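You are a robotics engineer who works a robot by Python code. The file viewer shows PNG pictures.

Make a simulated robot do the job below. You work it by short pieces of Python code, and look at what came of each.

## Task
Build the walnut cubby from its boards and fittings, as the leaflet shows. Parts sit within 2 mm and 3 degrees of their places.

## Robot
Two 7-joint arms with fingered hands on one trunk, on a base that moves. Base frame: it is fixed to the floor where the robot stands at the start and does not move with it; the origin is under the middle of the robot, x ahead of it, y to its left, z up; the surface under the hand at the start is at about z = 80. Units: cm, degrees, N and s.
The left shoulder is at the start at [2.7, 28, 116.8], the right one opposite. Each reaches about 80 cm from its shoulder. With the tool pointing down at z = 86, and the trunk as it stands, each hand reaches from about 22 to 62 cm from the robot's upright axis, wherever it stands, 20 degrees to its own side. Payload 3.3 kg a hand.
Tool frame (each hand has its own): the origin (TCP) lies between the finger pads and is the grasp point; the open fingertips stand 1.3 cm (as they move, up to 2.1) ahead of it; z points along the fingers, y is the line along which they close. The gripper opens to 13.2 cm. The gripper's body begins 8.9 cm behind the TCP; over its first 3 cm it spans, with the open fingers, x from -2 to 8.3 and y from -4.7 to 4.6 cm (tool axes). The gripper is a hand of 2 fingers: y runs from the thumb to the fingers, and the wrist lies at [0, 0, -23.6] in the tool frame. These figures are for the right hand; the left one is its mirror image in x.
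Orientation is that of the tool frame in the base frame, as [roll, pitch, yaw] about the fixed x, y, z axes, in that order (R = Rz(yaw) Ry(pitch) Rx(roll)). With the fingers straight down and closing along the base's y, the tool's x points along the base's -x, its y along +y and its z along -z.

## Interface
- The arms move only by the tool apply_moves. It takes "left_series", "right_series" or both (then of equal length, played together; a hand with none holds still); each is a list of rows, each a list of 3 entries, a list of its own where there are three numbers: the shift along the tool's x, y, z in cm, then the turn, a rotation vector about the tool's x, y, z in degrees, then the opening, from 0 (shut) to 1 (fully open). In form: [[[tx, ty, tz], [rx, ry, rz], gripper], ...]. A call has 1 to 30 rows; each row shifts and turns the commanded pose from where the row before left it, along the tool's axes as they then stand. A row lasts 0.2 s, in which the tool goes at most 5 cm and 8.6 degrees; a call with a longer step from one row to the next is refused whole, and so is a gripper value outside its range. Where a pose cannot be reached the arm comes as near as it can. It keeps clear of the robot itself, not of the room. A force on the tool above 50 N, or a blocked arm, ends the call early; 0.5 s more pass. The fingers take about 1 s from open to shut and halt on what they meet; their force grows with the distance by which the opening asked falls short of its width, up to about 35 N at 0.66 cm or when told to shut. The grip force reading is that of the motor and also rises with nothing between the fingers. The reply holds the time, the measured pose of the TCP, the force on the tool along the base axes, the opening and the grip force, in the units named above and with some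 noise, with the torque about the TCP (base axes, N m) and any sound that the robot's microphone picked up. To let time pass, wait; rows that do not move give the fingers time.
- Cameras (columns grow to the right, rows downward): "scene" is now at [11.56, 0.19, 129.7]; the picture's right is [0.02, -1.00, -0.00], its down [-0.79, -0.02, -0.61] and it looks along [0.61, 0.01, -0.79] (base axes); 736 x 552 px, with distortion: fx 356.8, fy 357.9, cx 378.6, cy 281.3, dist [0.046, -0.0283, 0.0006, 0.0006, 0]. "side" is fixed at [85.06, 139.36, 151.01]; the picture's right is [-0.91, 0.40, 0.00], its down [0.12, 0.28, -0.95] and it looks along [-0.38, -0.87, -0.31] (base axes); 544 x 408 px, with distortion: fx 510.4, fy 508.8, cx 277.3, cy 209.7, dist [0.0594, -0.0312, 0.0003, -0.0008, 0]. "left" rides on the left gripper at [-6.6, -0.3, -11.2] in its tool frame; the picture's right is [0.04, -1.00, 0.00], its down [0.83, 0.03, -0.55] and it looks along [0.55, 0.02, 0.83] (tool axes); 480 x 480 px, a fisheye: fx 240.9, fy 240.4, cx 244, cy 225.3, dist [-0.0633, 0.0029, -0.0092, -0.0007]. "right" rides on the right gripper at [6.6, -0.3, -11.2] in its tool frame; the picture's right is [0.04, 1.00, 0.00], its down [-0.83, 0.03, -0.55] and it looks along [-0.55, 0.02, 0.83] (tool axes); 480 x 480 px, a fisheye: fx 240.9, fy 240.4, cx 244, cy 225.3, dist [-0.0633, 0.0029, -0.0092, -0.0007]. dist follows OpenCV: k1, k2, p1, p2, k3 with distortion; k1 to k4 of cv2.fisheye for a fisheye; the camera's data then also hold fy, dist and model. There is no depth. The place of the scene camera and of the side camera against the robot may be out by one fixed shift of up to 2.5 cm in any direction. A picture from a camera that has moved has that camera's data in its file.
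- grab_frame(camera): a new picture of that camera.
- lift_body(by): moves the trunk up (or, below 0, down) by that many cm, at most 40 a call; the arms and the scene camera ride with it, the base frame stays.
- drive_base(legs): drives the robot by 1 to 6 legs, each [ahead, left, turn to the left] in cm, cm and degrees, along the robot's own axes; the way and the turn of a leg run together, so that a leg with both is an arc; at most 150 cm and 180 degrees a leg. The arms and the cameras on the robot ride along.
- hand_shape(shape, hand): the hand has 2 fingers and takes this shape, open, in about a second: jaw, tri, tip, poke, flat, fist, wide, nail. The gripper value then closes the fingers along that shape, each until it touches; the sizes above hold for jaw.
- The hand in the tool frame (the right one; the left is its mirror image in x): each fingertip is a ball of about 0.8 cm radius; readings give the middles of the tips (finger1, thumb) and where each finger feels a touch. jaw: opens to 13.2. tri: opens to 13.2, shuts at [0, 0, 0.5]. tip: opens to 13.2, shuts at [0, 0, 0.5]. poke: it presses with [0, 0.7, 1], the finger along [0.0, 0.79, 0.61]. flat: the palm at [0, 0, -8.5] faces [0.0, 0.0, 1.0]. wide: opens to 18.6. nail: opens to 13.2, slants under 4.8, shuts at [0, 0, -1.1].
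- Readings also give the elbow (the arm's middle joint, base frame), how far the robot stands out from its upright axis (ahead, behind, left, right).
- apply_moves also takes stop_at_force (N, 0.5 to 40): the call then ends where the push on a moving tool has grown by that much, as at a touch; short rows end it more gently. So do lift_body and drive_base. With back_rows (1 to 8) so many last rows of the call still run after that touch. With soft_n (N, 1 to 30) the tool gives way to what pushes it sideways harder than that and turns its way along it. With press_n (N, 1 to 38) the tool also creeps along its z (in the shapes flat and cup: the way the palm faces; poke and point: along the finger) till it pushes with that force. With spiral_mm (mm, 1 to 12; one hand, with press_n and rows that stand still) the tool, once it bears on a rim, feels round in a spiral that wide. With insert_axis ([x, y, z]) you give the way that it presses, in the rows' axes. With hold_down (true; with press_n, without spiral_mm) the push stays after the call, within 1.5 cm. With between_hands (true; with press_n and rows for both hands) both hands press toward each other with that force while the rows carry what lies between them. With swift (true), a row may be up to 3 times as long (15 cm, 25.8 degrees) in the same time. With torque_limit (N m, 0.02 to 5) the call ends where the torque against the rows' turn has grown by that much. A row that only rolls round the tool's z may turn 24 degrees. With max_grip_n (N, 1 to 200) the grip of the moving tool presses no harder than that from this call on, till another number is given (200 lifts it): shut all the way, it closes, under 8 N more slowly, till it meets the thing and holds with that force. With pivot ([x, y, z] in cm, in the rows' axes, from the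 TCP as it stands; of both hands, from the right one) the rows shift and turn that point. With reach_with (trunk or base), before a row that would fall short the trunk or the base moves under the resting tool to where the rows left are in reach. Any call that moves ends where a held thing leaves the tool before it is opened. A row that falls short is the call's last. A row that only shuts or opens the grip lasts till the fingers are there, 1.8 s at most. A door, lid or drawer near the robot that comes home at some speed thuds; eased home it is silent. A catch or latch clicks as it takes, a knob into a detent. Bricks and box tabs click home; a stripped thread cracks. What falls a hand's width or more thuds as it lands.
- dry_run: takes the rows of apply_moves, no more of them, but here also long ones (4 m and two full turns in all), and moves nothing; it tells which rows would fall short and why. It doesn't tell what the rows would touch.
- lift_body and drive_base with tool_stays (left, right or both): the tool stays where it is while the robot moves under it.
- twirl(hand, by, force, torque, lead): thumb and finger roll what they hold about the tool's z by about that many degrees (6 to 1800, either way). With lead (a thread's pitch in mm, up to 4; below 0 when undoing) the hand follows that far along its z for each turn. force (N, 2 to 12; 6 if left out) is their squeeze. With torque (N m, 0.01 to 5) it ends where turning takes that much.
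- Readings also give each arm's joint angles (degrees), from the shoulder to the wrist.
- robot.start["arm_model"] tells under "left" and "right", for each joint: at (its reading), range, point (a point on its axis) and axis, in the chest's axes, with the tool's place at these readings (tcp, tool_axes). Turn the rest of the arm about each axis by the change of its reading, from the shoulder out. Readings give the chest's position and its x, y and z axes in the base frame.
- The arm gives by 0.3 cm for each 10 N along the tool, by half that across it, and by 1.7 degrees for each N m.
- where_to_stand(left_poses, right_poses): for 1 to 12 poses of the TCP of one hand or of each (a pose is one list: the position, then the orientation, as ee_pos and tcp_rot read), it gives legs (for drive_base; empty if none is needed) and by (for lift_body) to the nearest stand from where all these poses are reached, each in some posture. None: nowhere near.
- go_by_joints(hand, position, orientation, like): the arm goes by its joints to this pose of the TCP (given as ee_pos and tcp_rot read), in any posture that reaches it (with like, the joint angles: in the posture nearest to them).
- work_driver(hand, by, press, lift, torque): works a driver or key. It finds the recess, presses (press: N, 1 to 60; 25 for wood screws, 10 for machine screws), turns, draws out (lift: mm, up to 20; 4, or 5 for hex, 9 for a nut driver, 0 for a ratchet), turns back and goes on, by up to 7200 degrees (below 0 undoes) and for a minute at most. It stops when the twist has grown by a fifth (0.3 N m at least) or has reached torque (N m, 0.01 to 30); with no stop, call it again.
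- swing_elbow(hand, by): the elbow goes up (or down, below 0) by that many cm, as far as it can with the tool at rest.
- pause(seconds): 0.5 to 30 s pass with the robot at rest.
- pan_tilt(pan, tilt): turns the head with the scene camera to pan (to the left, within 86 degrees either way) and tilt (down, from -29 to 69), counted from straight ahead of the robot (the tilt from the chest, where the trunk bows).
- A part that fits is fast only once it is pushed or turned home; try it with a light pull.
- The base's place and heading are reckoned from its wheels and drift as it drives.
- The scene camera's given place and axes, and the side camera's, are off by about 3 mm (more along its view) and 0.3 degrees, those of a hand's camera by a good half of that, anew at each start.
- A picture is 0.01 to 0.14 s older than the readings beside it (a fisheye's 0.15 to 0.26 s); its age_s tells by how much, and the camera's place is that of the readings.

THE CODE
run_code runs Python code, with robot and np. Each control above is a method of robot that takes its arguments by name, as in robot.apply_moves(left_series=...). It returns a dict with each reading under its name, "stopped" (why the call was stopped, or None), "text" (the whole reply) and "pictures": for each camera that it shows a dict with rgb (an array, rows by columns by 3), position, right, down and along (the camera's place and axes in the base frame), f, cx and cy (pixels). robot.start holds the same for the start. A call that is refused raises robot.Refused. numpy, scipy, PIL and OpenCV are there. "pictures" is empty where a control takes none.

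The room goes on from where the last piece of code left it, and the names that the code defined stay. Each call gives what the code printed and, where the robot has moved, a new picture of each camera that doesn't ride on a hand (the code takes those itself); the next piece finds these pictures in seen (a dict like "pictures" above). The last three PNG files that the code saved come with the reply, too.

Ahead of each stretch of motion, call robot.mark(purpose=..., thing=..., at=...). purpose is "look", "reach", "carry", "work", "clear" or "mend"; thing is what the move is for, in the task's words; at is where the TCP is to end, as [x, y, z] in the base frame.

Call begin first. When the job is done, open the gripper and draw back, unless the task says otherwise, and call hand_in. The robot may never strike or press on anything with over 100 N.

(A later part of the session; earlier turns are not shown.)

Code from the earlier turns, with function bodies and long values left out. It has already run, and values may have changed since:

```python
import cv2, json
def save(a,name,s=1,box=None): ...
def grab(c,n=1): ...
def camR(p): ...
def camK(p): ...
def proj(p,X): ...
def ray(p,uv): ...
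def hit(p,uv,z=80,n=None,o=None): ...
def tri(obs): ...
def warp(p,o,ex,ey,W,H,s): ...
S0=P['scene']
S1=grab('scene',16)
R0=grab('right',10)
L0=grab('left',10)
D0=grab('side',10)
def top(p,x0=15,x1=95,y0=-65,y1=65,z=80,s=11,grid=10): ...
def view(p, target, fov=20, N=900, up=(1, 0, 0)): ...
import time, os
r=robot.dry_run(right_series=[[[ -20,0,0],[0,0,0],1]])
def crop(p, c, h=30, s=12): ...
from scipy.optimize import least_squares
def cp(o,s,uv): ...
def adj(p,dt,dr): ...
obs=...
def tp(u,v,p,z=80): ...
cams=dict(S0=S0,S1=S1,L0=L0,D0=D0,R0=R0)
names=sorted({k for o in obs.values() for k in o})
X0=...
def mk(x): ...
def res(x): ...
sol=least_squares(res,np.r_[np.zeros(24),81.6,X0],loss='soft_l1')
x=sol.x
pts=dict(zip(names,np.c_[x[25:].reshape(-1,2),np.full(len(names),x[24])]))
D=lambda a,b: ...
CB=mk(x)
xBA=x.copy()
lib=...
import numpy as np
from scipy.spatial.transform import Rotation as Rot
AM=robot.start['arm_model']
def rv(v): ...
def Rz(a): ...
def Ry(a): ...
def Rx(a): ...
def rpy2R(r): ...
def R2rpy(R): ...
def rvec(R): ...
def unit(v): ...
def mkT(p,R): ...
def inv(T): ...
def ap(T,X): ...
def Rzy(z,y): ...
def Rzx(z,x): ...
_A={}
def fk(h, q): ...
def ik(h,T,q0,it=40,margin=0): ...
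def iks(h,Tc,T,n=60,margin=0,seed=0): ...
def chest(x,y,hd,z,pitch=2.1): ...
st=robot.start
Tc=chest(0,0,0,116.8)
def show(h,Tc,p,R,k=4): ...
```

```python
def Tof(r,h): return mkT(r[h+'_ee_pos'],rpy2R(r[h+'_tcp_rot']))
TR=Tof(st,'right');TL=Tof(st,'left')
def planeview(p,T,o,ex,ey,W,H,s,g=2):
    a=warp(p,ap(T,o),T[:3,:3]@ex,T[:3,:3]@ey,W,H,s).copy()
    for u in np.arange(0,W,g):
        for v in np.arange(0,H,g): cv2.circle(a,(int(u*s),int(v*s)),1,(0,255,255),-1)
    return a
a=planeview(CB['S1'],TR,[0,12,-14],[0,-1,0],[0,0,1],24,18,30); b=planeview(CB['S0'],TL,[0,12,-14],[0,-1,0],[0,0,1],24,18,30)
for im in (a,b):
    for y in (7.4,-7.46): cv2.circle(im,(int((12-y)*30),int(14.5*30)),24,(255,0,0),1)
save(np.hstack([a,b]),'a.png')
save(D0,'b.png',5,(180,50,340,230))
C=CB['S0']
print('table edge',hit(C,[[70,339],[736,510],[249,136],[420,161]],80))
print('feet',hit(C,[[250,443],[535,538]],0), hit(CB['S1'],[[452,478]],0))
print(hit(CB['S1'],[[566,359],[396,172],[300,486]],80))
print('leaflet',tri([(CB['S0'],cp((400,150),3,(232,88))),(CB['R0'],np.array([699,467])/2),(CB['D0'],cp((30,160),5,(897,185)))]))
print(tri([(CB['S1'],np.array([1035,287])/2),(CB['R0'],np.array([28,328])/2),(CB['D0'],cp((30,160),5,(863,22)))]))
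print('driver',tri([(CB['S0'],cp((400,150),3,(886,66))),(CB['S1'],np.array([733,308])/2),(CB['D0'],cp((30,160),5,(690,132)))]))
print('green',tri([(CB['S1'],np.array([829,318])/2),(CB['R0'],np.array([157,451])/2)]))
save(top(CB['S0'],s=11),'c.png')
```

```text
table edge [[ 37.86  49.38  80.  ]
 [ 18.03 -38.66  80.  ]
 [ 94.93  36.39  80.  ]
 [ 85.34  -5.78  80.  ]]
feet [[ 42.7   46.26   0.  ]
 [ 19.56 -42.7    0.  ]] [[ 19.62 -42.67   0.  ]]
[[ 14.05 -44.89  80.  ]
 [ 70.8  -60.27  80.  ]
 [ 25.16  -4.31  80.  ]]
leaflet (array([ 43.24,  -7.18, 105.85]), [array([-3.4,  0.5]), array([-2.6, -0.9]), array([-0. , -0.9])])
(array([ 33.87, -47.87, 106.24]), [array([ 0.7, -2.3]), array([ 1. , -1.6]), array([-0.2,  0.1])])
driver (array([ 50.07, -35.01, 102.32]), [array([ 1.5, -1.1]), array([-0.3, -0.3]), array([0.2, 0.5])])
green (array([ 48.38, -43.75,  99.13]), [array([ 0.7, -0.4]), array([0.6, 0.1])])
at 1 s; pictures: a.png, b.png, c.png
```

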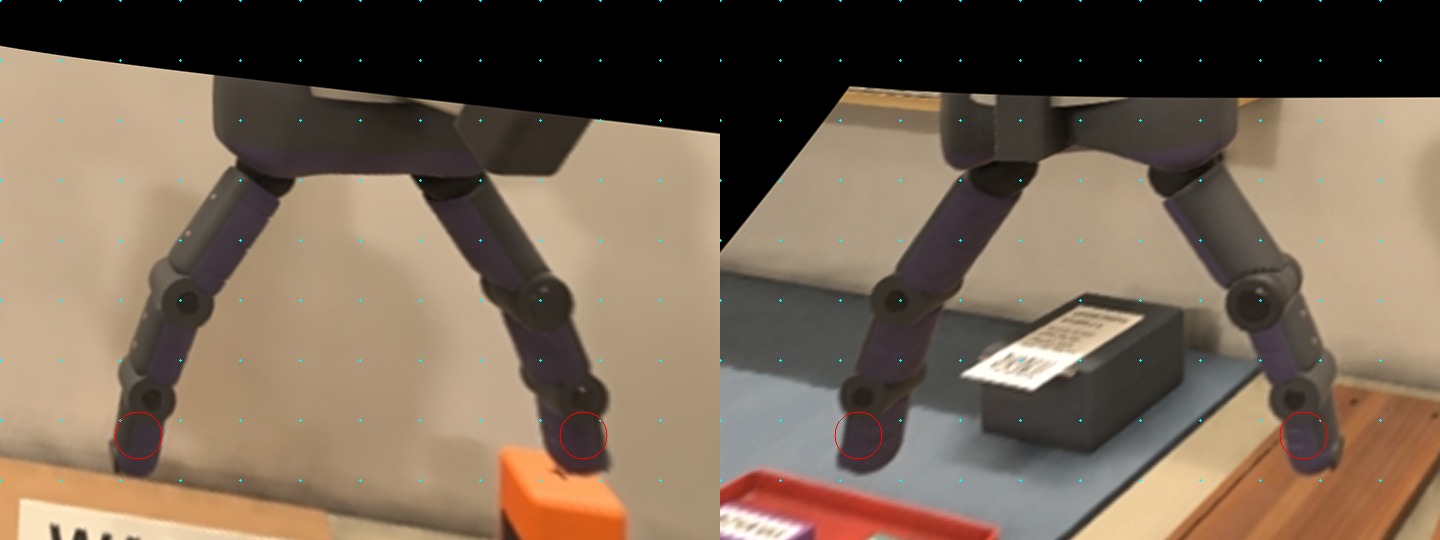

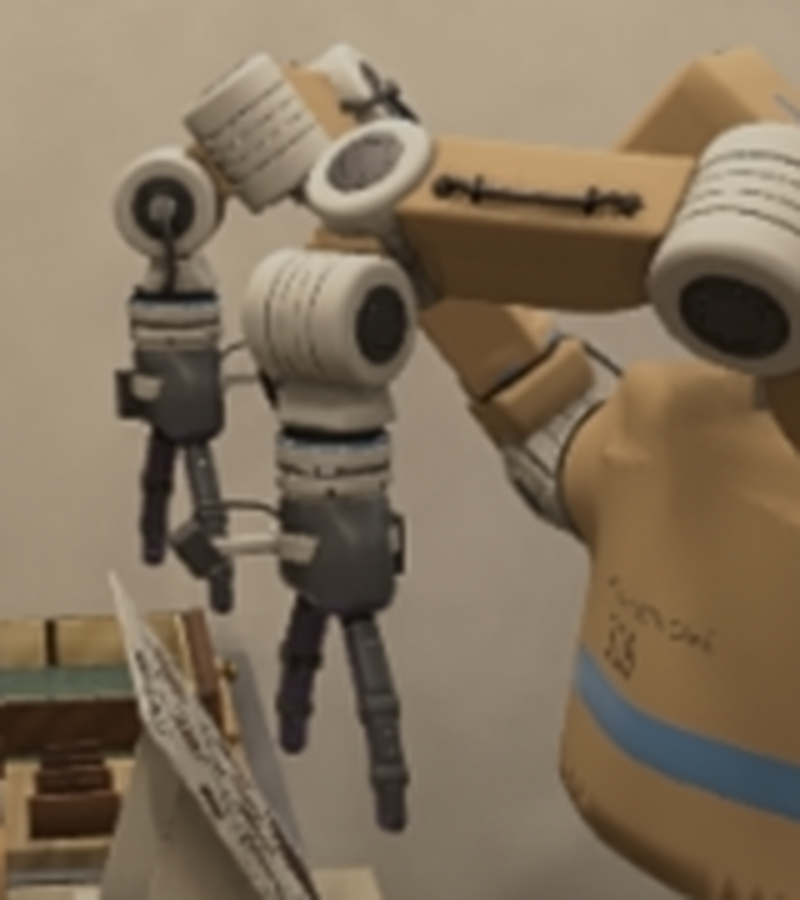

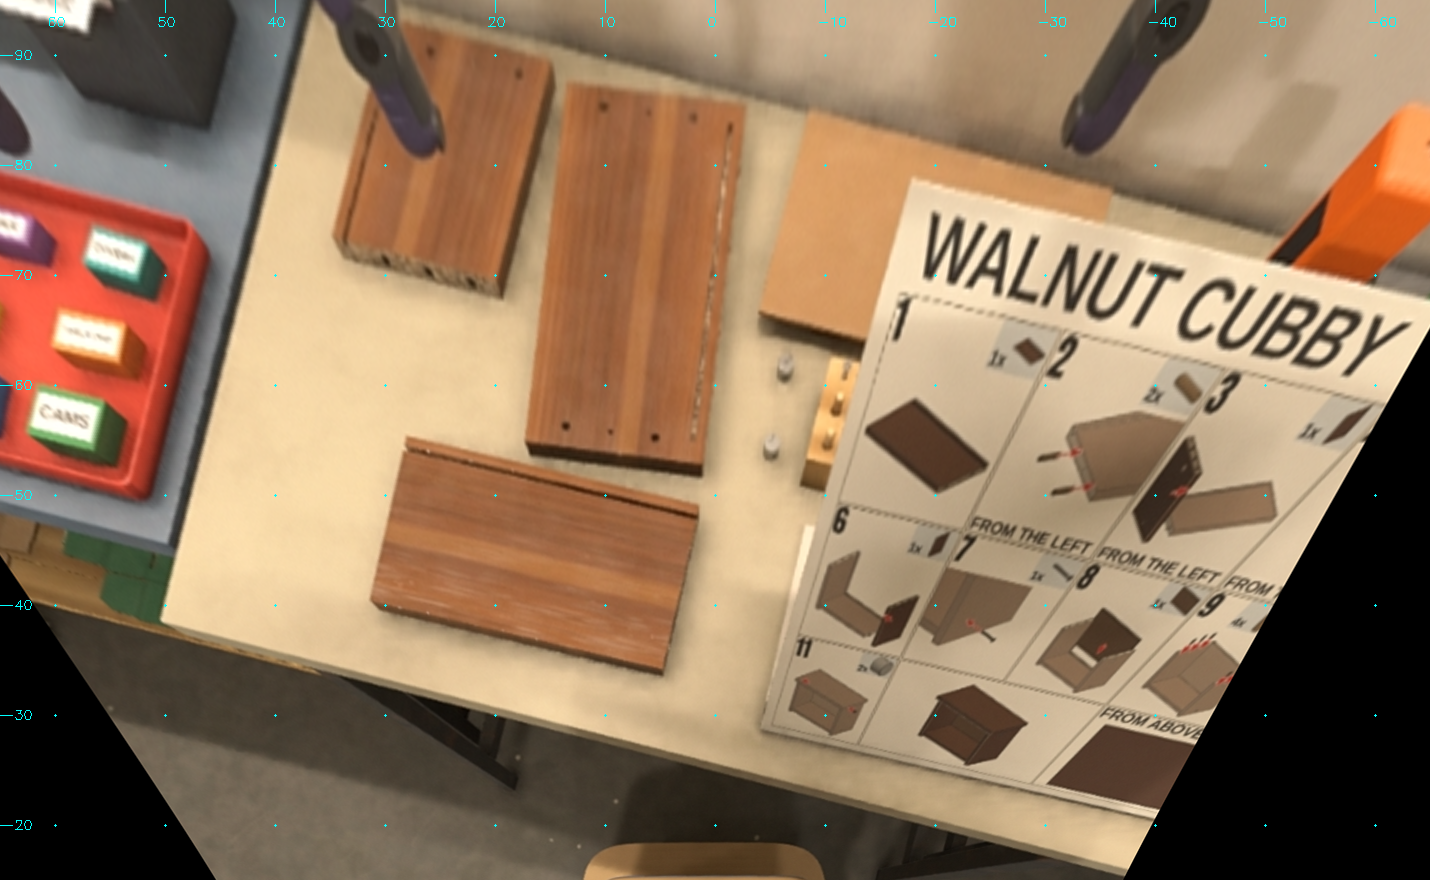

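```python
C=CB['D0']
for uv in [(292,205),(296,170),(305,228),(335,240),(306,268),(293,300),(298,360)]:
    print(uv,[hit(C,uv,n=np.array([0,1.,0]),o=[0,y,0]).round(1) for y in (-12,0,12)])
print(tri([(CB['D0'],np.array([293,205.])),(CB['L0'],np.array([650,668])/2)]))
TF=mkT([0,0,0],Rz(-12.7))
tt=lambda X:ap(inv(TF),X)
for n in names: print(n,tt(pts[n]),end='; ')
print(tt([[43.24,-7.18,105.85],[33.87,-47.87,106.24],[50.07,-35.01,102.32],[48.38,-43.75,99.13],[37.86,49.38,80],[85.34,-5.78,80]]))
DOWN=[0,0,-1]
def Rc(h,z,c):  # tool z and direction of the camera side
    return Rzx(z,np.asarray(c,float)*(1 if h=='right' else -1))
def dirv(yaw,el=0): return np.array([np.cos(np.radians(yaw))*np.cos(np.radians(el)),np.sin(np.radians(yaw))*np.cos(np.radians(el)),np.sin(np.radians(el))])
def show2(h,Tc,p,R,name=''):
    q,Pj,m=iks(h,Tc,mkT(p,R),n=40)
    if len(q): print(name,h,np.round(p),'n',len(q),'q',q[0].round(0),'m %.0f'%m[0],'elb',Pj[0,3].round(0),'zr',Pj[:,3,2].min().round(),Pj[:,3,2].max().round())
    else: print(name,h,np.round(p),'NONE')
for xb,yb,zc in [(8,14,117),(8,14,125),(8,10,121)]:
    Tc=chest(xb,yb,0,zc);print('--',xb,yb,zc)
    show2('left',Tc,[38.5,25,81.5],Rc('left',DOWN,[0,1,0]),'bottom cam out')
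    show2('left',Tc,[38.5,25,81.5],Rc('left',DOWN,[0,-1,0]),'bottom cam in')
    for yaw in (-90,-60):
      for c in (1,-1): show2('left',Tc,[41,12,93.3],Rc('left',dirv(yaw),[0,0,c]),'hold %d %d'%(yaw,c))
    for el in (-90,-60): show2('left',Tc,[68,41.5,81.5],Rc('left',dirv(0,el),[-1,0,0]),'lside %d'%el)
    show2('right',Tc,[53,0,85],Rc('right',DOWN,[-1,0,0]),'dowel')
    show2('right',Tc,[59,-6,85],Rc('right',DOWN,[-1,0,0]),'dowel far')
    show2('right',Tc,[41,12,110],Rc('right',DOWN,[-1,0,0]),'insert')
    show2('right',Tc,[41,20,110],Rc('right',DOWN,[-1,0,0]),'press')
    show2('right',Tc,[41,12,128],Rc('right',DOWN,[-1,0,0]),'screw')
    show2('right',Tc,[56.5,-23,99],Rc('right',DOWN,[-1,0,0]),'driver')
```

```text
(292, 205) [array([ 12.4, -12. ,  97.6]), array([ 18.1,   0. , 101.9]), array([ 23.9,  12. , 106.1])]
(296, 170) [array([ 11.1, -12. , 110. ]), array([ 17. ,   0. , 113.3]), array([ 22.8,  12. , 116.6])]
(305, 228) [array([  7.1, -12. ,  88.4]), array([13.3,  0. , 93.3]), array([19.5, 12. , 98.3])]
(335, 240) [array([ -5.5, -12. ,  81.8]), array([ 1.7,  0. , 87.3]), array([ 8.9, 12. , 92.8])]
(306, 268) [array([  6.3, -12. ,  72.6]), array([12.5,  0. , 78.8]), array([18.8, 12. , 85.1])]
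(293, 300) [array([ 11.3, -12. ,  60.5]), array([17.2,  0. , 67.7]), array([23. , 12. , 74.9])]
(298, 360) [array([  8.7, -12. ,  34.1]), array([14.7,  0. , 43.4]), array([20.8, 12. , 52.7])]
(array([ 22.26,  10.48, 106.93]), [array([ 1.8, -4.7]), array([ -2. , -11.3])])
bBL [46.5  38.42 81.63]; bBR [46.36 11.87 81.63]; bFL [31.89 38.38 81.63]; bFR [31.54 11.9  81.63]; h1 [50.52 24.9  81.63]; h2 [50.9  20.96 81.63]; h3 [51.3  17.02 81.63]; h4 [78.7  27.89 81.63]; h5 [79.04 23.92 81.63]; h6 [79.49 19.98 81.63]; s1 [79.99 43.69 81.63]; s2 [79.72 35.81 81.63]; sFL [82.   48.23 81.63]; sFR [81.51 33.25 81.63]; sNL [62.25 48.5  81.63]; sNR [61.66 33.52 81.63]; tFL [79.97 31.43 81.63]; tFR [81.52 15.69 81.63]; tNL [48.47 28.09 81.63]; tNR [49.91 12.41 81.63]; [[ 43.76   2.5  105.85]
 [ 43.57 -39.25 106.24]
 [ 56.54 -23.15 102.32]
 [ 56.81 -32.04  99.13]
 [ 26.08  56.5   80.  ]
 [ 84.52  13.12  80.  ]]
-- 8 14 117
bottom cam out left [38. 25. 82.] n 8 q [ 108.    3. -123.  113.  -55.    3.   16.] m 24 elb [ 39.  42. 123.] zr 115.0 129.0
bottom cam in left [38. 25. 82.] n 3 q [ 108.    3. -124.  113.  -54.    3. -164.] m 8 elb [ 39.  41. 124.] zr 115.0 124.0
hold -90 1 left [41. 12. 93.] n 4 q [ 31.  32. -50. 102. -36.  23. 127.] m 42 elb [25. 56. 95.] zr 95.0 101.0
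hold -90 -1 left [41. 12. 93.] n 16 q [ 29.  31. -46. 102. -40.  22. -54.] m 42 elb [24. 55. 95.] zr 90.0 111.0
hold -60 1 left [41. 12. 93.] n 6 q [ -8.  11. -22. 123. -37. -11. 107.] m 21 elb [ 8. 47. 88.] zr 88.0 103.0
hold -60 -1 left [41. 12. 93.] n 15 q [-11.   0. -10. 122. -52. -13. -77.] m 22 elb [ 7. 42. 88.] zr 88.0 103.0
lside -90 left [68. 42. 82.] NONE
lside -60 left [68. 42. 82.] n 25 q [ 44.  11.  -8.  68. -48. -74. -38.] m 34 elb [32. 47. 98.] zr 95.0 121.0
dowel right [53  0 85] n 6 q [ 110.    3. -130.   78.  -54.   25.   76.] m 17 elb [ 39. -13. 124.] zr 118.0 127.0
dowel far right [59 -6 85] n 16 q [ 100.    4. -123.   48.  -70.   27.   47.] m 14 elb [ 40. -14. 120.] zr 117.0 123.0
insert right [ 41  12 110] n 4 q [ 146.   -8. -110.   83.  -67.   56.   93.] m 15 elb [ 28.  -7. 139.] zr 137.0 142.0
press right [ 41  20 110] NONE
screw right [ 41  12 128] n 3 q [ 164.  -16. -142.   52.   -4.  104.  126.] m 5 elb [ 21.  -4. 142.] zr 142.0 142.0
driver right [ 56. -23.  99.] n 13 q [123.  -4. 129.  64.  71.  43. 124.] m 13 elb [ 37. -14. 131.] zr 129.0 133.0
-- 8 14 125
bottom cam out left [38. 25. 82.] n 12 q [  91.    4. -122.  102.  -58.   -8.    6.] m 25 elb [ 40.  42. 123.] zr 97.0 126.0
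bottom cam in left [38. 25. 82.] n 9 q [  94.    2. -127.  103.  -53.   -6. -172.] m 0 elb [ 40.  41. 124.] zr 97.0 129.0
hold -90 1 left [41. 12. 93.] n 6 q [ 42.  33. -84.  87.  -7.  36. 130.] m 42 elb [ 28.  56. 105.] zr 100.0 110.0
hold -90 -1 left [41. 12. 93.] n 15 q [ 43.  33. -86.  88.  -5.  36. -49.] m 56 elb [ 28.  56. 106.] zr 98.0 111.0
hold -60 1 left [41. 12. 93.] n 6 q [  35.   34. -102.  105.   36.    3.  124.] m 39 elb [ 24.  56. 103.] zr 96.0 103.0
hold -60 -1 left [41. 12. 93.] n 15 q [ 27.  34. -90. 106.  27.   4. -59.] m 38 elb [ 21.  56. 102.] zr 96.0 107.0
lside -90 left [68. 42. 82.] NONE
lside -60 left [68. 42. 82.] n 28 q [ 49.  20. -39.  55. -42. -48. -21.] m 42 elb [ 33.  50. 108.] zr 102.0 122.0
dowel right [53  0 85] n 12 q [  96.    2. -127.   68.  -56.   17.   70.] m 20 elb [ 40. -13. 125.] zr 102.0 128.0
dowel far right [59 -6 85] n 29 q [ 57.  -2.   2.  36. -64. -93. -25.] m 20 elb [ 36. -13. 111.] zr 106.0 125.0
insert right [ 41  12 110] n 4 q [ 145.  -10. -123.   97.  -40.   47.  112.] m 13 elb [ 29.  -7. 147.] zr 140.0 148.0
press right [ 41  20 110] NONE
screw right [ 41  12 128] n 7 q [ 165.  -14. -135.   73.  -25.   85.  112.] m 5 elb [ 21.  -5. 151.] zr 145.0 151.0
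driver right [ 56. -23.  99.] n 14 q [113.  -7. 127.  68.  65.  32. 119.] m 16 elb [ 38. -12. 134.] zr 130.0 137.0
-- 8 10 121
bottom cam out left [38. 25. 82.] n 8 q [  99.   11. -124.  113.  -57.   -5.    8.] m 23 elb [ 40.  42. 123.] zr 116.0 128.0
bottom cam in left [38. 25. 82.] n 3 q [ 110.    1. -141.  115.  -37.   -1. -166.] m 6 elb [ 39.  37. 128.] zr 123.0 128.0
hold -90 1 left [41. 12. 93.] n 5 q [ 27.  35. -47.  95. -41.  31. 119.] m 43 elb [23. 53. 99.] zr 99.0 110.0
hold -90 -1 left [41. 12. 93.] n 16 q [ 35.  40. -63.  97. -24.  34. -54.] m 47 elb [ 25.  55. 102.] zr 94.0 112.0
hold -60 1 left [41. 12. 93.] n 7 q [-11.  17. -18. 117. -37.   0. 105.] m 27 elb [ 7. 46. 93.] zr 92.0 106.0
hold -60 -1 left [41. 12. 93.] n 16 q [-13.   7.  -6. 116. -52.  -2. -79.] m 28 elb [ 6. 41. 92.] zr 92.0 106.0
lside -90 left [68. 42. 82.] NONE
lside -60 left [68. 42. 82.] n 31 q [ 42.  16. -10.  63. -42. -64. -43.] m 39 elb [ 31.  46. 101.] zr 99.0 121.0
dowel right [53  0 85] n 11 q [ 102.   -4. -129.   68.  -56.   23.   76.] m 18 elb [ 39. -13. 124.] zr 100.0 125.0
dowel far right [59 -6 85] n 27 q [ 63.  -7.   5.  32. -71. -98. -15.] m 13 elb [ 37. -14. 109.] zr 103.0 123.0
insert right [ 41  12 110] n 4 q [ 136.  -15. -104.   75.  -76.   47.   91.] m 8 elb [ 31.  -7. 140.] zr 139.0 144.0
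press right [ 41  20 110] NONE
screw right [ 41  12 128] n 11 q [ 162.  -21. -139.   54.  -12.   98.  123.] m 2 elb [ 22.  -6. 145.] zr 141.0 145.0
driver right [ 56. -23.  99.] n 13 q [120. -12. 130.  71.  66.  37. 123.] m 11 elb [ 37. -14. 133.] zr 130.0 136.0
at 1 s; pictures: none, as the robot has not moved
```

```python
lib=r'''
def box(c,half,R=np.eye(3)): return (inv(mkT(c,R)),np.asarray(half,float))
def boxmm(lo,hi): lo=np.array(lo,float);hi=np.array(hi,float);return box((lo+hi)/2,(hi-lo)/2)
def bdist(b,X):
    d=np.abs(ap(b[0],X))-b[1];return np.linalg.norm(np.maximum(d,0),axis=-1)+np.minimum(d.max(-1),0)
OB=dict(leaf=box([36,-18.5,93],[0.3,21.2,15.2],Ry(31)),sup1=boxmm([33,-5,80],[45,-3,98]),sup2=boxmm([33,-34,80],[45,-32,98]),
 wall=boxmm([85,-200,0],[95,200,250]),table=boxmm([26.1,-44,76],[85,57,80]),table2=boxmm([35,57.5,70],[85,150,80]),
 drv=boxmm([54,-25.6,88],[59,-20.6,102.5]),green=boxmm([55.4,-33.5,88],[58.2,-30.6,99.3]),holder=boxmm([52,-38,80],[61,-18,88]),block=boxmm([50.5,-9.5,80],[61,3,83.5]))
def spheres(h,Tc,q,hand=True):
    p,R,P,W=fk(h,q);P=ap(Tc,P);p=ap(Tc,p);R=Tc[:3,:3]@R;s=1 if h=='right' else -1
    S=[];rad=[]
    for t in np.linspace(0,1,5): S.append(P[:,1]*(1-t)+P[:,3]*t);rad.append(6)
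    for t in np.linspace(0.2,1,5): S.append(P[:,3]*(1-t)+P[:,4]*t);rad.append(5.2)
    S.append(P[:,5]);rad.append(5.5)
    for v,r in [([0,0,-18],4),([0,2.3,-11.5],2.8),([0,-2.3,-11.5],2.8),([6.6*s,0,-12],2.3)]:
        S.append(p+R@np.array(v,float));rad.append(r)
    return np.stack(S,1),np.array(rad)
def clear(h,Tc,q,skip=(),obs=None):
    S,rad=spheres(h,Tc,q);obs=obs or OB;ks=[k for k in obs if k not in skip]
    d=np.stack([(bdist(obs[k],S)-rad).min(1) for k in ks],1)
    # own trunk
    Sc=ap(inv(Tc),S[:,5:]);dz=np.maximum(np.maximum(Sc[...,2]-8,-30-Sc[...,2]),0)
    dr=(np.hypot(Sc[...,0]/19,Sc[...,1]/20)-1)*19.5
    db=(np.where(dz>0,np.hypot(np.maximum(dr,0),dz),dr)-rad[5:]).min(1)
    d=np.c_[d,db];ks=ks+['self']
    return d.min(1),[ks[i] for i in d.argmin(1)]
def best(h,Tc,p,R,skip=(),n=24,fam=True,j7=False):
    A=_A[h];rs=np.random.RandomState(1)
    q0=rs.uniform([0,-10,-145,30,-80,-40,-170],[165,60,-20,130,40,90,170],(n,7))
    q,e,P=ik(h,inv(Tc)@mkT(p,R),q0,30);ok=(e<0.15)&((q[:,2]<15)|(not fam))
    if not ok.any(): return -e.min(),None,None
    q=q[ok];m=np.minimum(q-A['lo'],A['hi']-q)[:,:7 if j7 else 6].min(1);c,w=clear(h,Tc,q,skip)
    sc=np.minimum(m,c*4);i=sc.argmax();return sc[i],q[i],(round(c[i],1),w[i],ap(Tc,P[ok][i,3]).round(0))
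'''
open('lib2.py','w').write(lib);exec(lib)
poses=[('dow','right',[53,0,85],Rc('right',DOWN,[0,1,0]),('block',)),('dowfar','right',[59,-7,85],Rc('right',DOWN,[0,1,0]),('block',)),('dow3','right',[53,-7,85],Rc('right',DOWN,[0,1,0]),('block',)),
('ins','right',[45,12,108],Rc('right',DOWN,[0,-1,0]),()),('ins2','right',[37,12,112],Rc('right',DOWN,[0,-1,0]),()),('press','right',[45,18,109],Rc('right',DOWN,[0,-1,0]),()),
('screw','right',[41,12,130],Rc('right',DOWN,[0,-1,0]),()),('drv','right',[56.5,-23,99],Rc('right',DOWN,[0,1,0]),('drv',)),
('hold','left',[41,12,93.3],Rc('left',dirv(-90),[0,0,1]),()),('pick','left',[39,25,81],Rc('left',DOWN,[0,1,0]),())]
out=[];t0=time.time()
for xb in (6,10):
  for yb in (6,14,22):
    for hd in (0,15,30):
      for zc in (122,130):
        Tc=chest(xb,yb,hd,zc);sc=[best(h,Tc,p,R,sk,n=14)[0] for nm,h,p,R,sk in poses]
        out.append((min(sc),xb,yb,hd,zc,np.round(sc)))
for o in sorted(out,key=lambda o:-o[0])[:12]: print(o)
print(time.time()-t0)
```

```text
(np.float64(5.151093342844256), 10, 14, 15, 130, array([15., 24., 13., 23.,  5., 18.,  6., 16., 31., 15.]))
(np.float64(4.104801386051378), 6, 14, 15, 130, array([15., 23., 13., 19., 16., 19.,  7.,  4., 25., 11.]))
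(np.float64(3.9979655879201133), 10, 6, 15, 130, array([14., 26., 13., 18.,  4.,  5., 10.,  7., 31., 26.]))
(np.float64(3.8365757576005706), 10, 22, 0, 130, array([15., 18., 13., 20., 10., 19.,  4., 14., 31., 13.]))
(np.float64(2.545943657389344), 10, 14, 0, 130, array([15., 20., 13., 15.,  3.,  3.,  8., 17., 31., 24.]))
(np.float64(2.5426809186774904), 10, 22, 0, 122, array([15., 18., 13., 25., 15., 19.,  6.,  3., 28., 15.]))
(np.float64(1.8769546317326018), 6, 6, 15, 130, array([15., 24., 13., 17., 15.,  2.,  9.,  9., 31., 23.]))
(np.float64(1.809022775719825), 10, 6, 15, 122, array([13., 22.,  5., 17., 10.,  3.,  2.,  4., 31., 20.]))
(np.float64(1.6916092142930026), 10, 14, 0, 122, array([15., 20., 13., 15.,  8.,  2.,  3.,  6., 31., 16.]))
(np.float64(0.6123622153551587), 10, 22, 15, 130, array([15., 22., 13., 18.,  3., 23.,  7., 14., 21.,  1.]))
(np.float64(0.27589724054618614), 6, 14, 15, 122, array([15., 22., 13., 21., 20., 19.,  0., 10., 31., 13.]))
(np.float64(0.2416074890834352), 10, 14, 15, 122, array([ 8., 21., 13., 26.,  8., 20.,  0.,  7., 31., 14.]))
6.325107097625732
at 1 s; pictures: none, as the robot has not moved
```

```python
lib=r'''
import pickle,time
from scipy.spatial.transform import Slerp
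from scipy.ndimage import gaussian_filter1d
G=globals().get('G',{'left':1.0,'right':1.0})
LAST=globals().get('LAST',dict(robot.start))
def upd(r):
    for k,v in r.items():
        if k!='pictures': LAST[k]=v
    return r
def TB(h,r=None): r=r or LAST; return mkT(r[h+'_ee_pos'],rpy2R(r[h+'_tcp_rot']))
def TT(h,r=None): return inv(TF)@TB(h,r)          # pose in the table frame
def TCH(): return inv(TF)@mkT(LAST['chest position'],Rot.from_matrix(np.array(LAST['chest axes']).T).as_matrix())
def FT(h,r=None):
    r=r or LAST;return TF[:3,:3].T@np.array(r[h+'_wrist_force']),TF[:3,:3].T@np.array(r[h+'_ft_torque'])
def mark(purpose,thing,p): robot.mark(purpose=purpose,thing=thing,at=[round(float(v),1) for v in ap(TF,p)])
STD={'clock','stopped','text','pictures','trunk travel left (down, up)','robot x, y, heading','stands out','chest position','chest axes','head pan, tilt'}|{h+k for h in('left','right') for k in ['_ee_pos','_tcp_rot','_wrist_force','_ft_torque','_opening','_grip_force','_shape','_fingertips','_joint angles','_elbow']}
def rep(r,hs=('left','right')):
    if isinstance(hs,str): hs=(hs,)
    print('t',r.get('clock'),'stopped:',r.get('stopped'),'chest z',r['chest position'][2],{k:v for k,v in r.items() if k not in STD})
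    for h in hs:
        T=TT(h,r);f,m=FT(h,r)
        print(' ',h,'p',T[:3,3].round(2),'z',np.round(T[:3,2],3).tolist(),'y',np.round(T[:3,1],3).tolist(),'F',f.round(1),'M',m.round(2),'open',r[h+'_opening'],'gf',r[h+'_grip_force'],'tips',r[h+'_fingertips'],'q',np.round(r[h+'_joint angles']).astype(int).tolist())
def dense(Ts,v,w,blend):
    L=[max(np.linalg.norm(b[:3,3]-a[:3,3])/v,np.linalg.norm(rvec(a[:3,:3].T@b[:3,:3]))/w,1e-3) for a,b in zip(Ts,Ts[1:])]
    s=np.r_[0,np.cumsum(L)];u=np.linspace(0,s[-1],max(int(s[-1]*10),10)+1)
    P=np.stack([np.interp(u,s,[T[i,3] for T in Ts]) for i in range(3)],1)
    Q=Slerp(s,Rot.from_matrix([T[:3,:3] for T in Ts]))(u).as_quat()
    for i in range(1,len(Q)):
        if Q[i]@Q[i-1]<0: Q[i]*=-1
    X=np.c_[P,Q]
    if blend and len(Ts)>2:
        n=len(X);Y=np.r_[2*X[0]-X[:0:-1],X,2*X[-1]-X[-2::-1]]
        X=gaussian_filter1d(Y,blend/(u[1]-u[0]),axis=0,mode='nearest')[n-1:2*n-1];X[0]=np.c_[P,Q][0];X[-1]=np.c_[P,Q][-1]
    return u,X,s
def ease(n,ramp=2):
    k=np.arange(n)+0.5;v=np.minimum(1,np.minimum(k+0.3,n-k+0.3)/ramp);return np.cumsum(v)/v.sum(),v.sum()
def nrows(S):
    n=1
    while ease(n)[1]<S-1e-6: n+=1
    return n
def path(T0,W,v=4,w=7.5,blend=0.7,n=None):
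    u,X,s=dense([T0]+list(W),v,w,blend);n=max(n or 1,nrows(u[-1]));e=ease(n)[0]*u[-1]
    Y=np.stack([np.interp(e,u,X[:,i]) for i in range(7)],1)
    return [mkT(y[:3],Rot.from_quat(y[3:]).as_matrix()) for y in Y]
def rows(T0,Ts,g):
    out=[];g=np.broadcast_to(g,(len(Ts),))
    for T,gi in zip(Ts,g):
        D=inv(T0)@T;out.append([D[:3,3].round(4).tolist(),rvec(D[:3,:3]).round(4).tolist(),float(gi)]);T0=T
    return out
def sim(h,Ts,skip=(),q=None,Tc=None,obs=None,verbose=True):
    Tc=TCH() if Tc is None else Tc;q=np.array(LAST[h+'_joint angles'] if q is None else q,float);Q=[];E=[]
    for T in Ts:
        qq,e,P=ik(h,inv(Tc)@T,q,25,margin=1);q=qq[0];Q.append(q);E.append(e[0])
    Q=np.array(Q);c,w=clear(h,Tc,Q,skip,obs);A=_A[h];m=np.minimum(Q-A['lo'],A['hi']-Q)
    if verbose: print('sim',h,'n',len(Ts),'err %.1f@%d'%(max(E),np.argmax(E)),'clear %.1f %s@%d'%(c.min(),w[c.argmin()],c.argmin()),'margin %.0f j%d@%d'%(m.min(),m.min(0).argmin()+1,m.min(1).argmin()),'qend',Q[-1].round())
    return Q,np.array(E),c
def dry(h,Ts):
    k=int(np.ceil(len(Ts)/30));S=Ts[::-1][::k][::-1]
    return robot.dry_run(**{h+'_series':rows(TT(h),S,G[h])})['text']
def plan(h,W,skip=(),**k):
    if isinstance(W,np.ndarray): W=[W]
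    Ts=path(TT(h),W,**k);sim(h,Ts,skip);print('  dry:',dry(h,Ts).split('\n')[0]);return Ts
def run(left=None,right=None,gl=None,gr=None,hold=0,quiet=False,**kw):
    ser={};n=max(len(x) for x in (left,right) if x is not None)+hold
    for h,Ts,g in (('left',left,gl),('right',right,gr)):
        if Ts is None: continue
        Ts=list(Ts)+[Ts[-1]]*(n-len(Ts))
        if g is None: g=G[h]
        g=np.atleast_1d(g);g=np.r_[g,[g[-1]]*n][:n]
        ser[h]=rows(TT(h),Ts,g)
    nc=int(np.ceil(n/30));m=int(np.ceil(n/nc))
    for i in range(0,n,m):
        r=upd(robot.apply_moves(**{h+'_series':s[i:i+m] for h,s in ser.items()},**kw))
        for h,s in ser.items(): G[h]=s[i:i+m][-1][2]
        if r['stopped']: break
    if not quiet: rep(r,tuple(ser))
    return r
def go(h,W,g=None,v=4,w=7.5,blend=0.7,n=None,check=True,**kw):
    if isinstance(W,np.ndarray): W=[W]
    Ts=path(TT(h),W,v,w,blend,n)
    if check:
        t=dry(h,Ts)
        if 'would fall short' in t: raise RuntimeError(t)
    return run(**{h:Ts,'g'+h[0]:g},**kw)
def sh(T,d,R=None,about=None):
    T=T.copy()
    if R is not None:
        c=T[:3,3].copy() if about is None else np.asarray(about,float);T[:3,3]=c+R@(T[:3,3]-c);T[:3,:3]=R@T[:3,:3]
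    T[:3,3]+=d;return T
def by(h,d,R=None,about=None,**kw): return go(h,sh(TT(h),d,R,about),**kw)
def still(h,n=3,g=None,**kw): return run(**{h:[TT(h)]*n,'g'+h[0]:g},**kw)
CAL=globals().get('CAL',{})
def cam(c,n=4):
    # averaged picture, calibrated, in the table frame
    p=grab(c,n);p['raw']={k:p[k].copy() for k in ('position','right','down','along')};p['name']=c;p['TF']=TF.copy()
    p['TL']=TT('left');p['TR']=TT('right');p['TC']=TCH()
    return recal(p)
def recal(p,cal=None,T=None):
    q=dict(p);q.update(p['raw']);c=p['name'];x=CAL.get(c,np.zeros(9)) if cal is None else cal;T=p['TF'] if T is None else T
    M=Rot.from_matrix(camR(q).T).as_matrix().T;q['right'],q['down'],q['along']=M
    q=adj(q,x[0:3]+x[6:9]@M,x[3:6]);Ri=T[:3,:3].T
    q['position']=ap(inv(T),q['position'])
    for k in ('right','down','along'): q[k]=Ri@q[k]
    return q
'''
open('lib3.py','w').write(lib);exec(lib)
CAL['scene']=np.r_[xBA[:6],0,0,0];CAL['side']=np.r_[xBA[6:12],0,0,0]
for zc in (112,117):
  Tc=chest(8,16,12.7,zc)
  for xg in (65,68,72):
    for el in (-80,-70,-60,-50):
        print(zc,xg,el,best('left',Tc,[xg,41,81],Rc('left',dirv(0,el),[1,0,0])))
```

```text
112 65 -80 (np.float64(-0.8393662360877043), None, None)
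112 65 -70 (np.float64(17.417179881301692), array([ 75.24,  -5.58, -26.81,  23.38, -55.23, -62.56, 151.33]), (np.float64(9.0), 'table', array([ 33.,  46., 106.])))
112 65 -60 (np.float64(29.210600742130953), array([  92.44,    6.21, -105.16,   55.49,  -54.05,   -9.54, -142.65]), (np.float64(8.2), 'table', array([ 33.,  51., 112.])))
112 65 -50 (np.float64(28.03804438347304), array([ 57.75,  10.97, -43.91,  69.89, -52.38, -57.48, 171.53]), (np.float64(7.0), 'table', array([28., 53., 97.])))
112 68 -80 (np.float64(-3.521187762234867), None, None)
112 68 -70 (np.float64(8.53264894921858), array([ 76.89, -14.47,  -7.16,  11.53,  -5.02, -66.89,  98.64]), (np.float64(9.0), 'table', array([ 33.,  43., 107.])))
112 68 -60 (np.float64(21.870493688966018), array([ 74.29,  -1.13, -46.08,  31.98, -53.83, -46.6 , 163.89]), (np.float64(8.2), 'table', array([ 33.,  48., 105.])))
112 68 -50 (np.float64(28.038044383472982), array([  91.63,    7.69, -111.36,   59.47,  -40.86,  -15.94, -140.66]), (np.float64(7.0), 'table', array([ 33.,  52., 111.])))
112 72 -80 (np.float64(-6.999141684338063), None, None)
112 72 -70 (np.float64(-3.8418631676064634), None, None)
112 72 -60 (np.float64(-0.576616051839539), None, None)
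112 72 -50 (np.float64(22.2673594437924), array([ 73.51,  -0.73, -56.99,  31.56, -39.67, -36.23, 162.54]), (np.float64(7.0), 'table', array([ 32.,  48., 104.])))
117 65 -80 (np.float64(-1.5806655071497175), None, None)
117 65 -70 (np.float64(16.732230964346535), array([ 68.37,  -6.27, -25.69,  24.33, -41.78, -61.68, 139.05]), (np.float64(9.0), 'table', array([ 32.,  46., 108.])))
117 65 -60 (np.float64(28.888749379343466), array([  79.67,    5.89,  -88.79,   47.44,  -53.37,  -21.47, -159.51]), (np.float64(8.2), 'table', array([ 32.,  51., 111.])))
117 65 -50 (np.float64(28.03804438347304), array([ 52.66,  10.94, -47.44,  66.53, -38.03, -53.85, 160.85]), (np.float64(7.0), 'table', array([ 27.,  53., 100.])))
117 68 -80 (np.float64(-4.392012622290557), None, None)
117 68 -70 (np.float64(-1.0326549142507426), None, None)
117 68 -60 (np.float64(20.04577702489168), array([ 65.49,  -2.95, -37.19,  31.45, -38.39, -50.92, 145.2 ]), (np.float64(8.2), 'table', array([ 31.,  47., 106.])))
117 68 -50 (np.float64(28.038044383472982), array([ 59.93,   7.14, -53.48,  52.6 , -35.72, -45.61, 161.29]), (np.float64(7.0), 'table', array([ 29.,  51., 103.])))
117 72 -80 (np.float64(-7.679456589306299), None, None)
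117 72 -70 (np.float64(-4.749721258341761), None, None)
117 72 -60 (np.float64(-1.7345342800642412), None, None)
117 72 -50 (np.float64(17.416731316271356), array([ 66.94,  -5.58, -45.19,  22.26, -25.05, -35.91, 140.94]), (np.float64(7.0), 'table', array([ 32.,  45., 107.])))
at 1 s; pictures: none, as the robot has not moved
```

```python
mark("reach","left side board",[66,41,82])
r=upd(robot.drive_base(legs=[[11.3,13.9,0]]));rep(r);print(r['robot x, y, heading'])
r=upd(robot.pan_tilt(pan=0,tilt=52))
r=upd(robot.hand_shape(shape='wide',hand='left'));rep(r,'left');G['left']=1.0
S2=cam('scene',8);D2=cam('side',8);L2=cam('left',6);R2=cam('right',6)
save(top(S2,x0=20,x1=90,y0=-30,y1=65,z=81.6,s=13),'a.png');save(R2,'b.png',2)
```

```text
t 3.4 stopped: None chest z 116.91 {}
  left p [ 42.56  43.68 110.52] z [-0.001, -0.002, -1.0] y [-0.22, 0.976, -0.002] F [ 1.4  1.  -0.9] M [-0.    0.02  0.01] open 13.16 gf 0.1 tips [[0.04, 7.4, 0.48], [-0.03, -7.47, 0.47]] q [142, 13, -119, 84, -84, 50, -120]
  right p [ 47.52   6.49 113.24] z [-0.001, -0.002, -1.0] y [-0.222, 0.975, -0.002] F [-0.   0.9 -1.1] M [-0.02  0.04  0.  ] open 13.17 gf 0.1 tips [[-0.01, 7.39, 0.53], [-0.06, -7.46, 0.47]] q [148, 13, -116, 89, -84, 54, 66]
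[11.33, 13.84, 0.2]
t 5.8 stopped: None chest z 116.81 {}
  left p [ 42.42  43.56 110.61] z [-0.002, -0.0, -1.0] y [-0.22, 0.976, 0.0] F [0.5 0.7 0. ] M [ 0.03 -0.02 -0.01] open 18.6 gf 0.0 tips [[0.0, 10.19, -1.21], [0.03, -10.09, -1.53]] q [142, 13, -119, 84, -84, 50, -120]
at 6 s; pictures: scene, side, a.png, b.png
```

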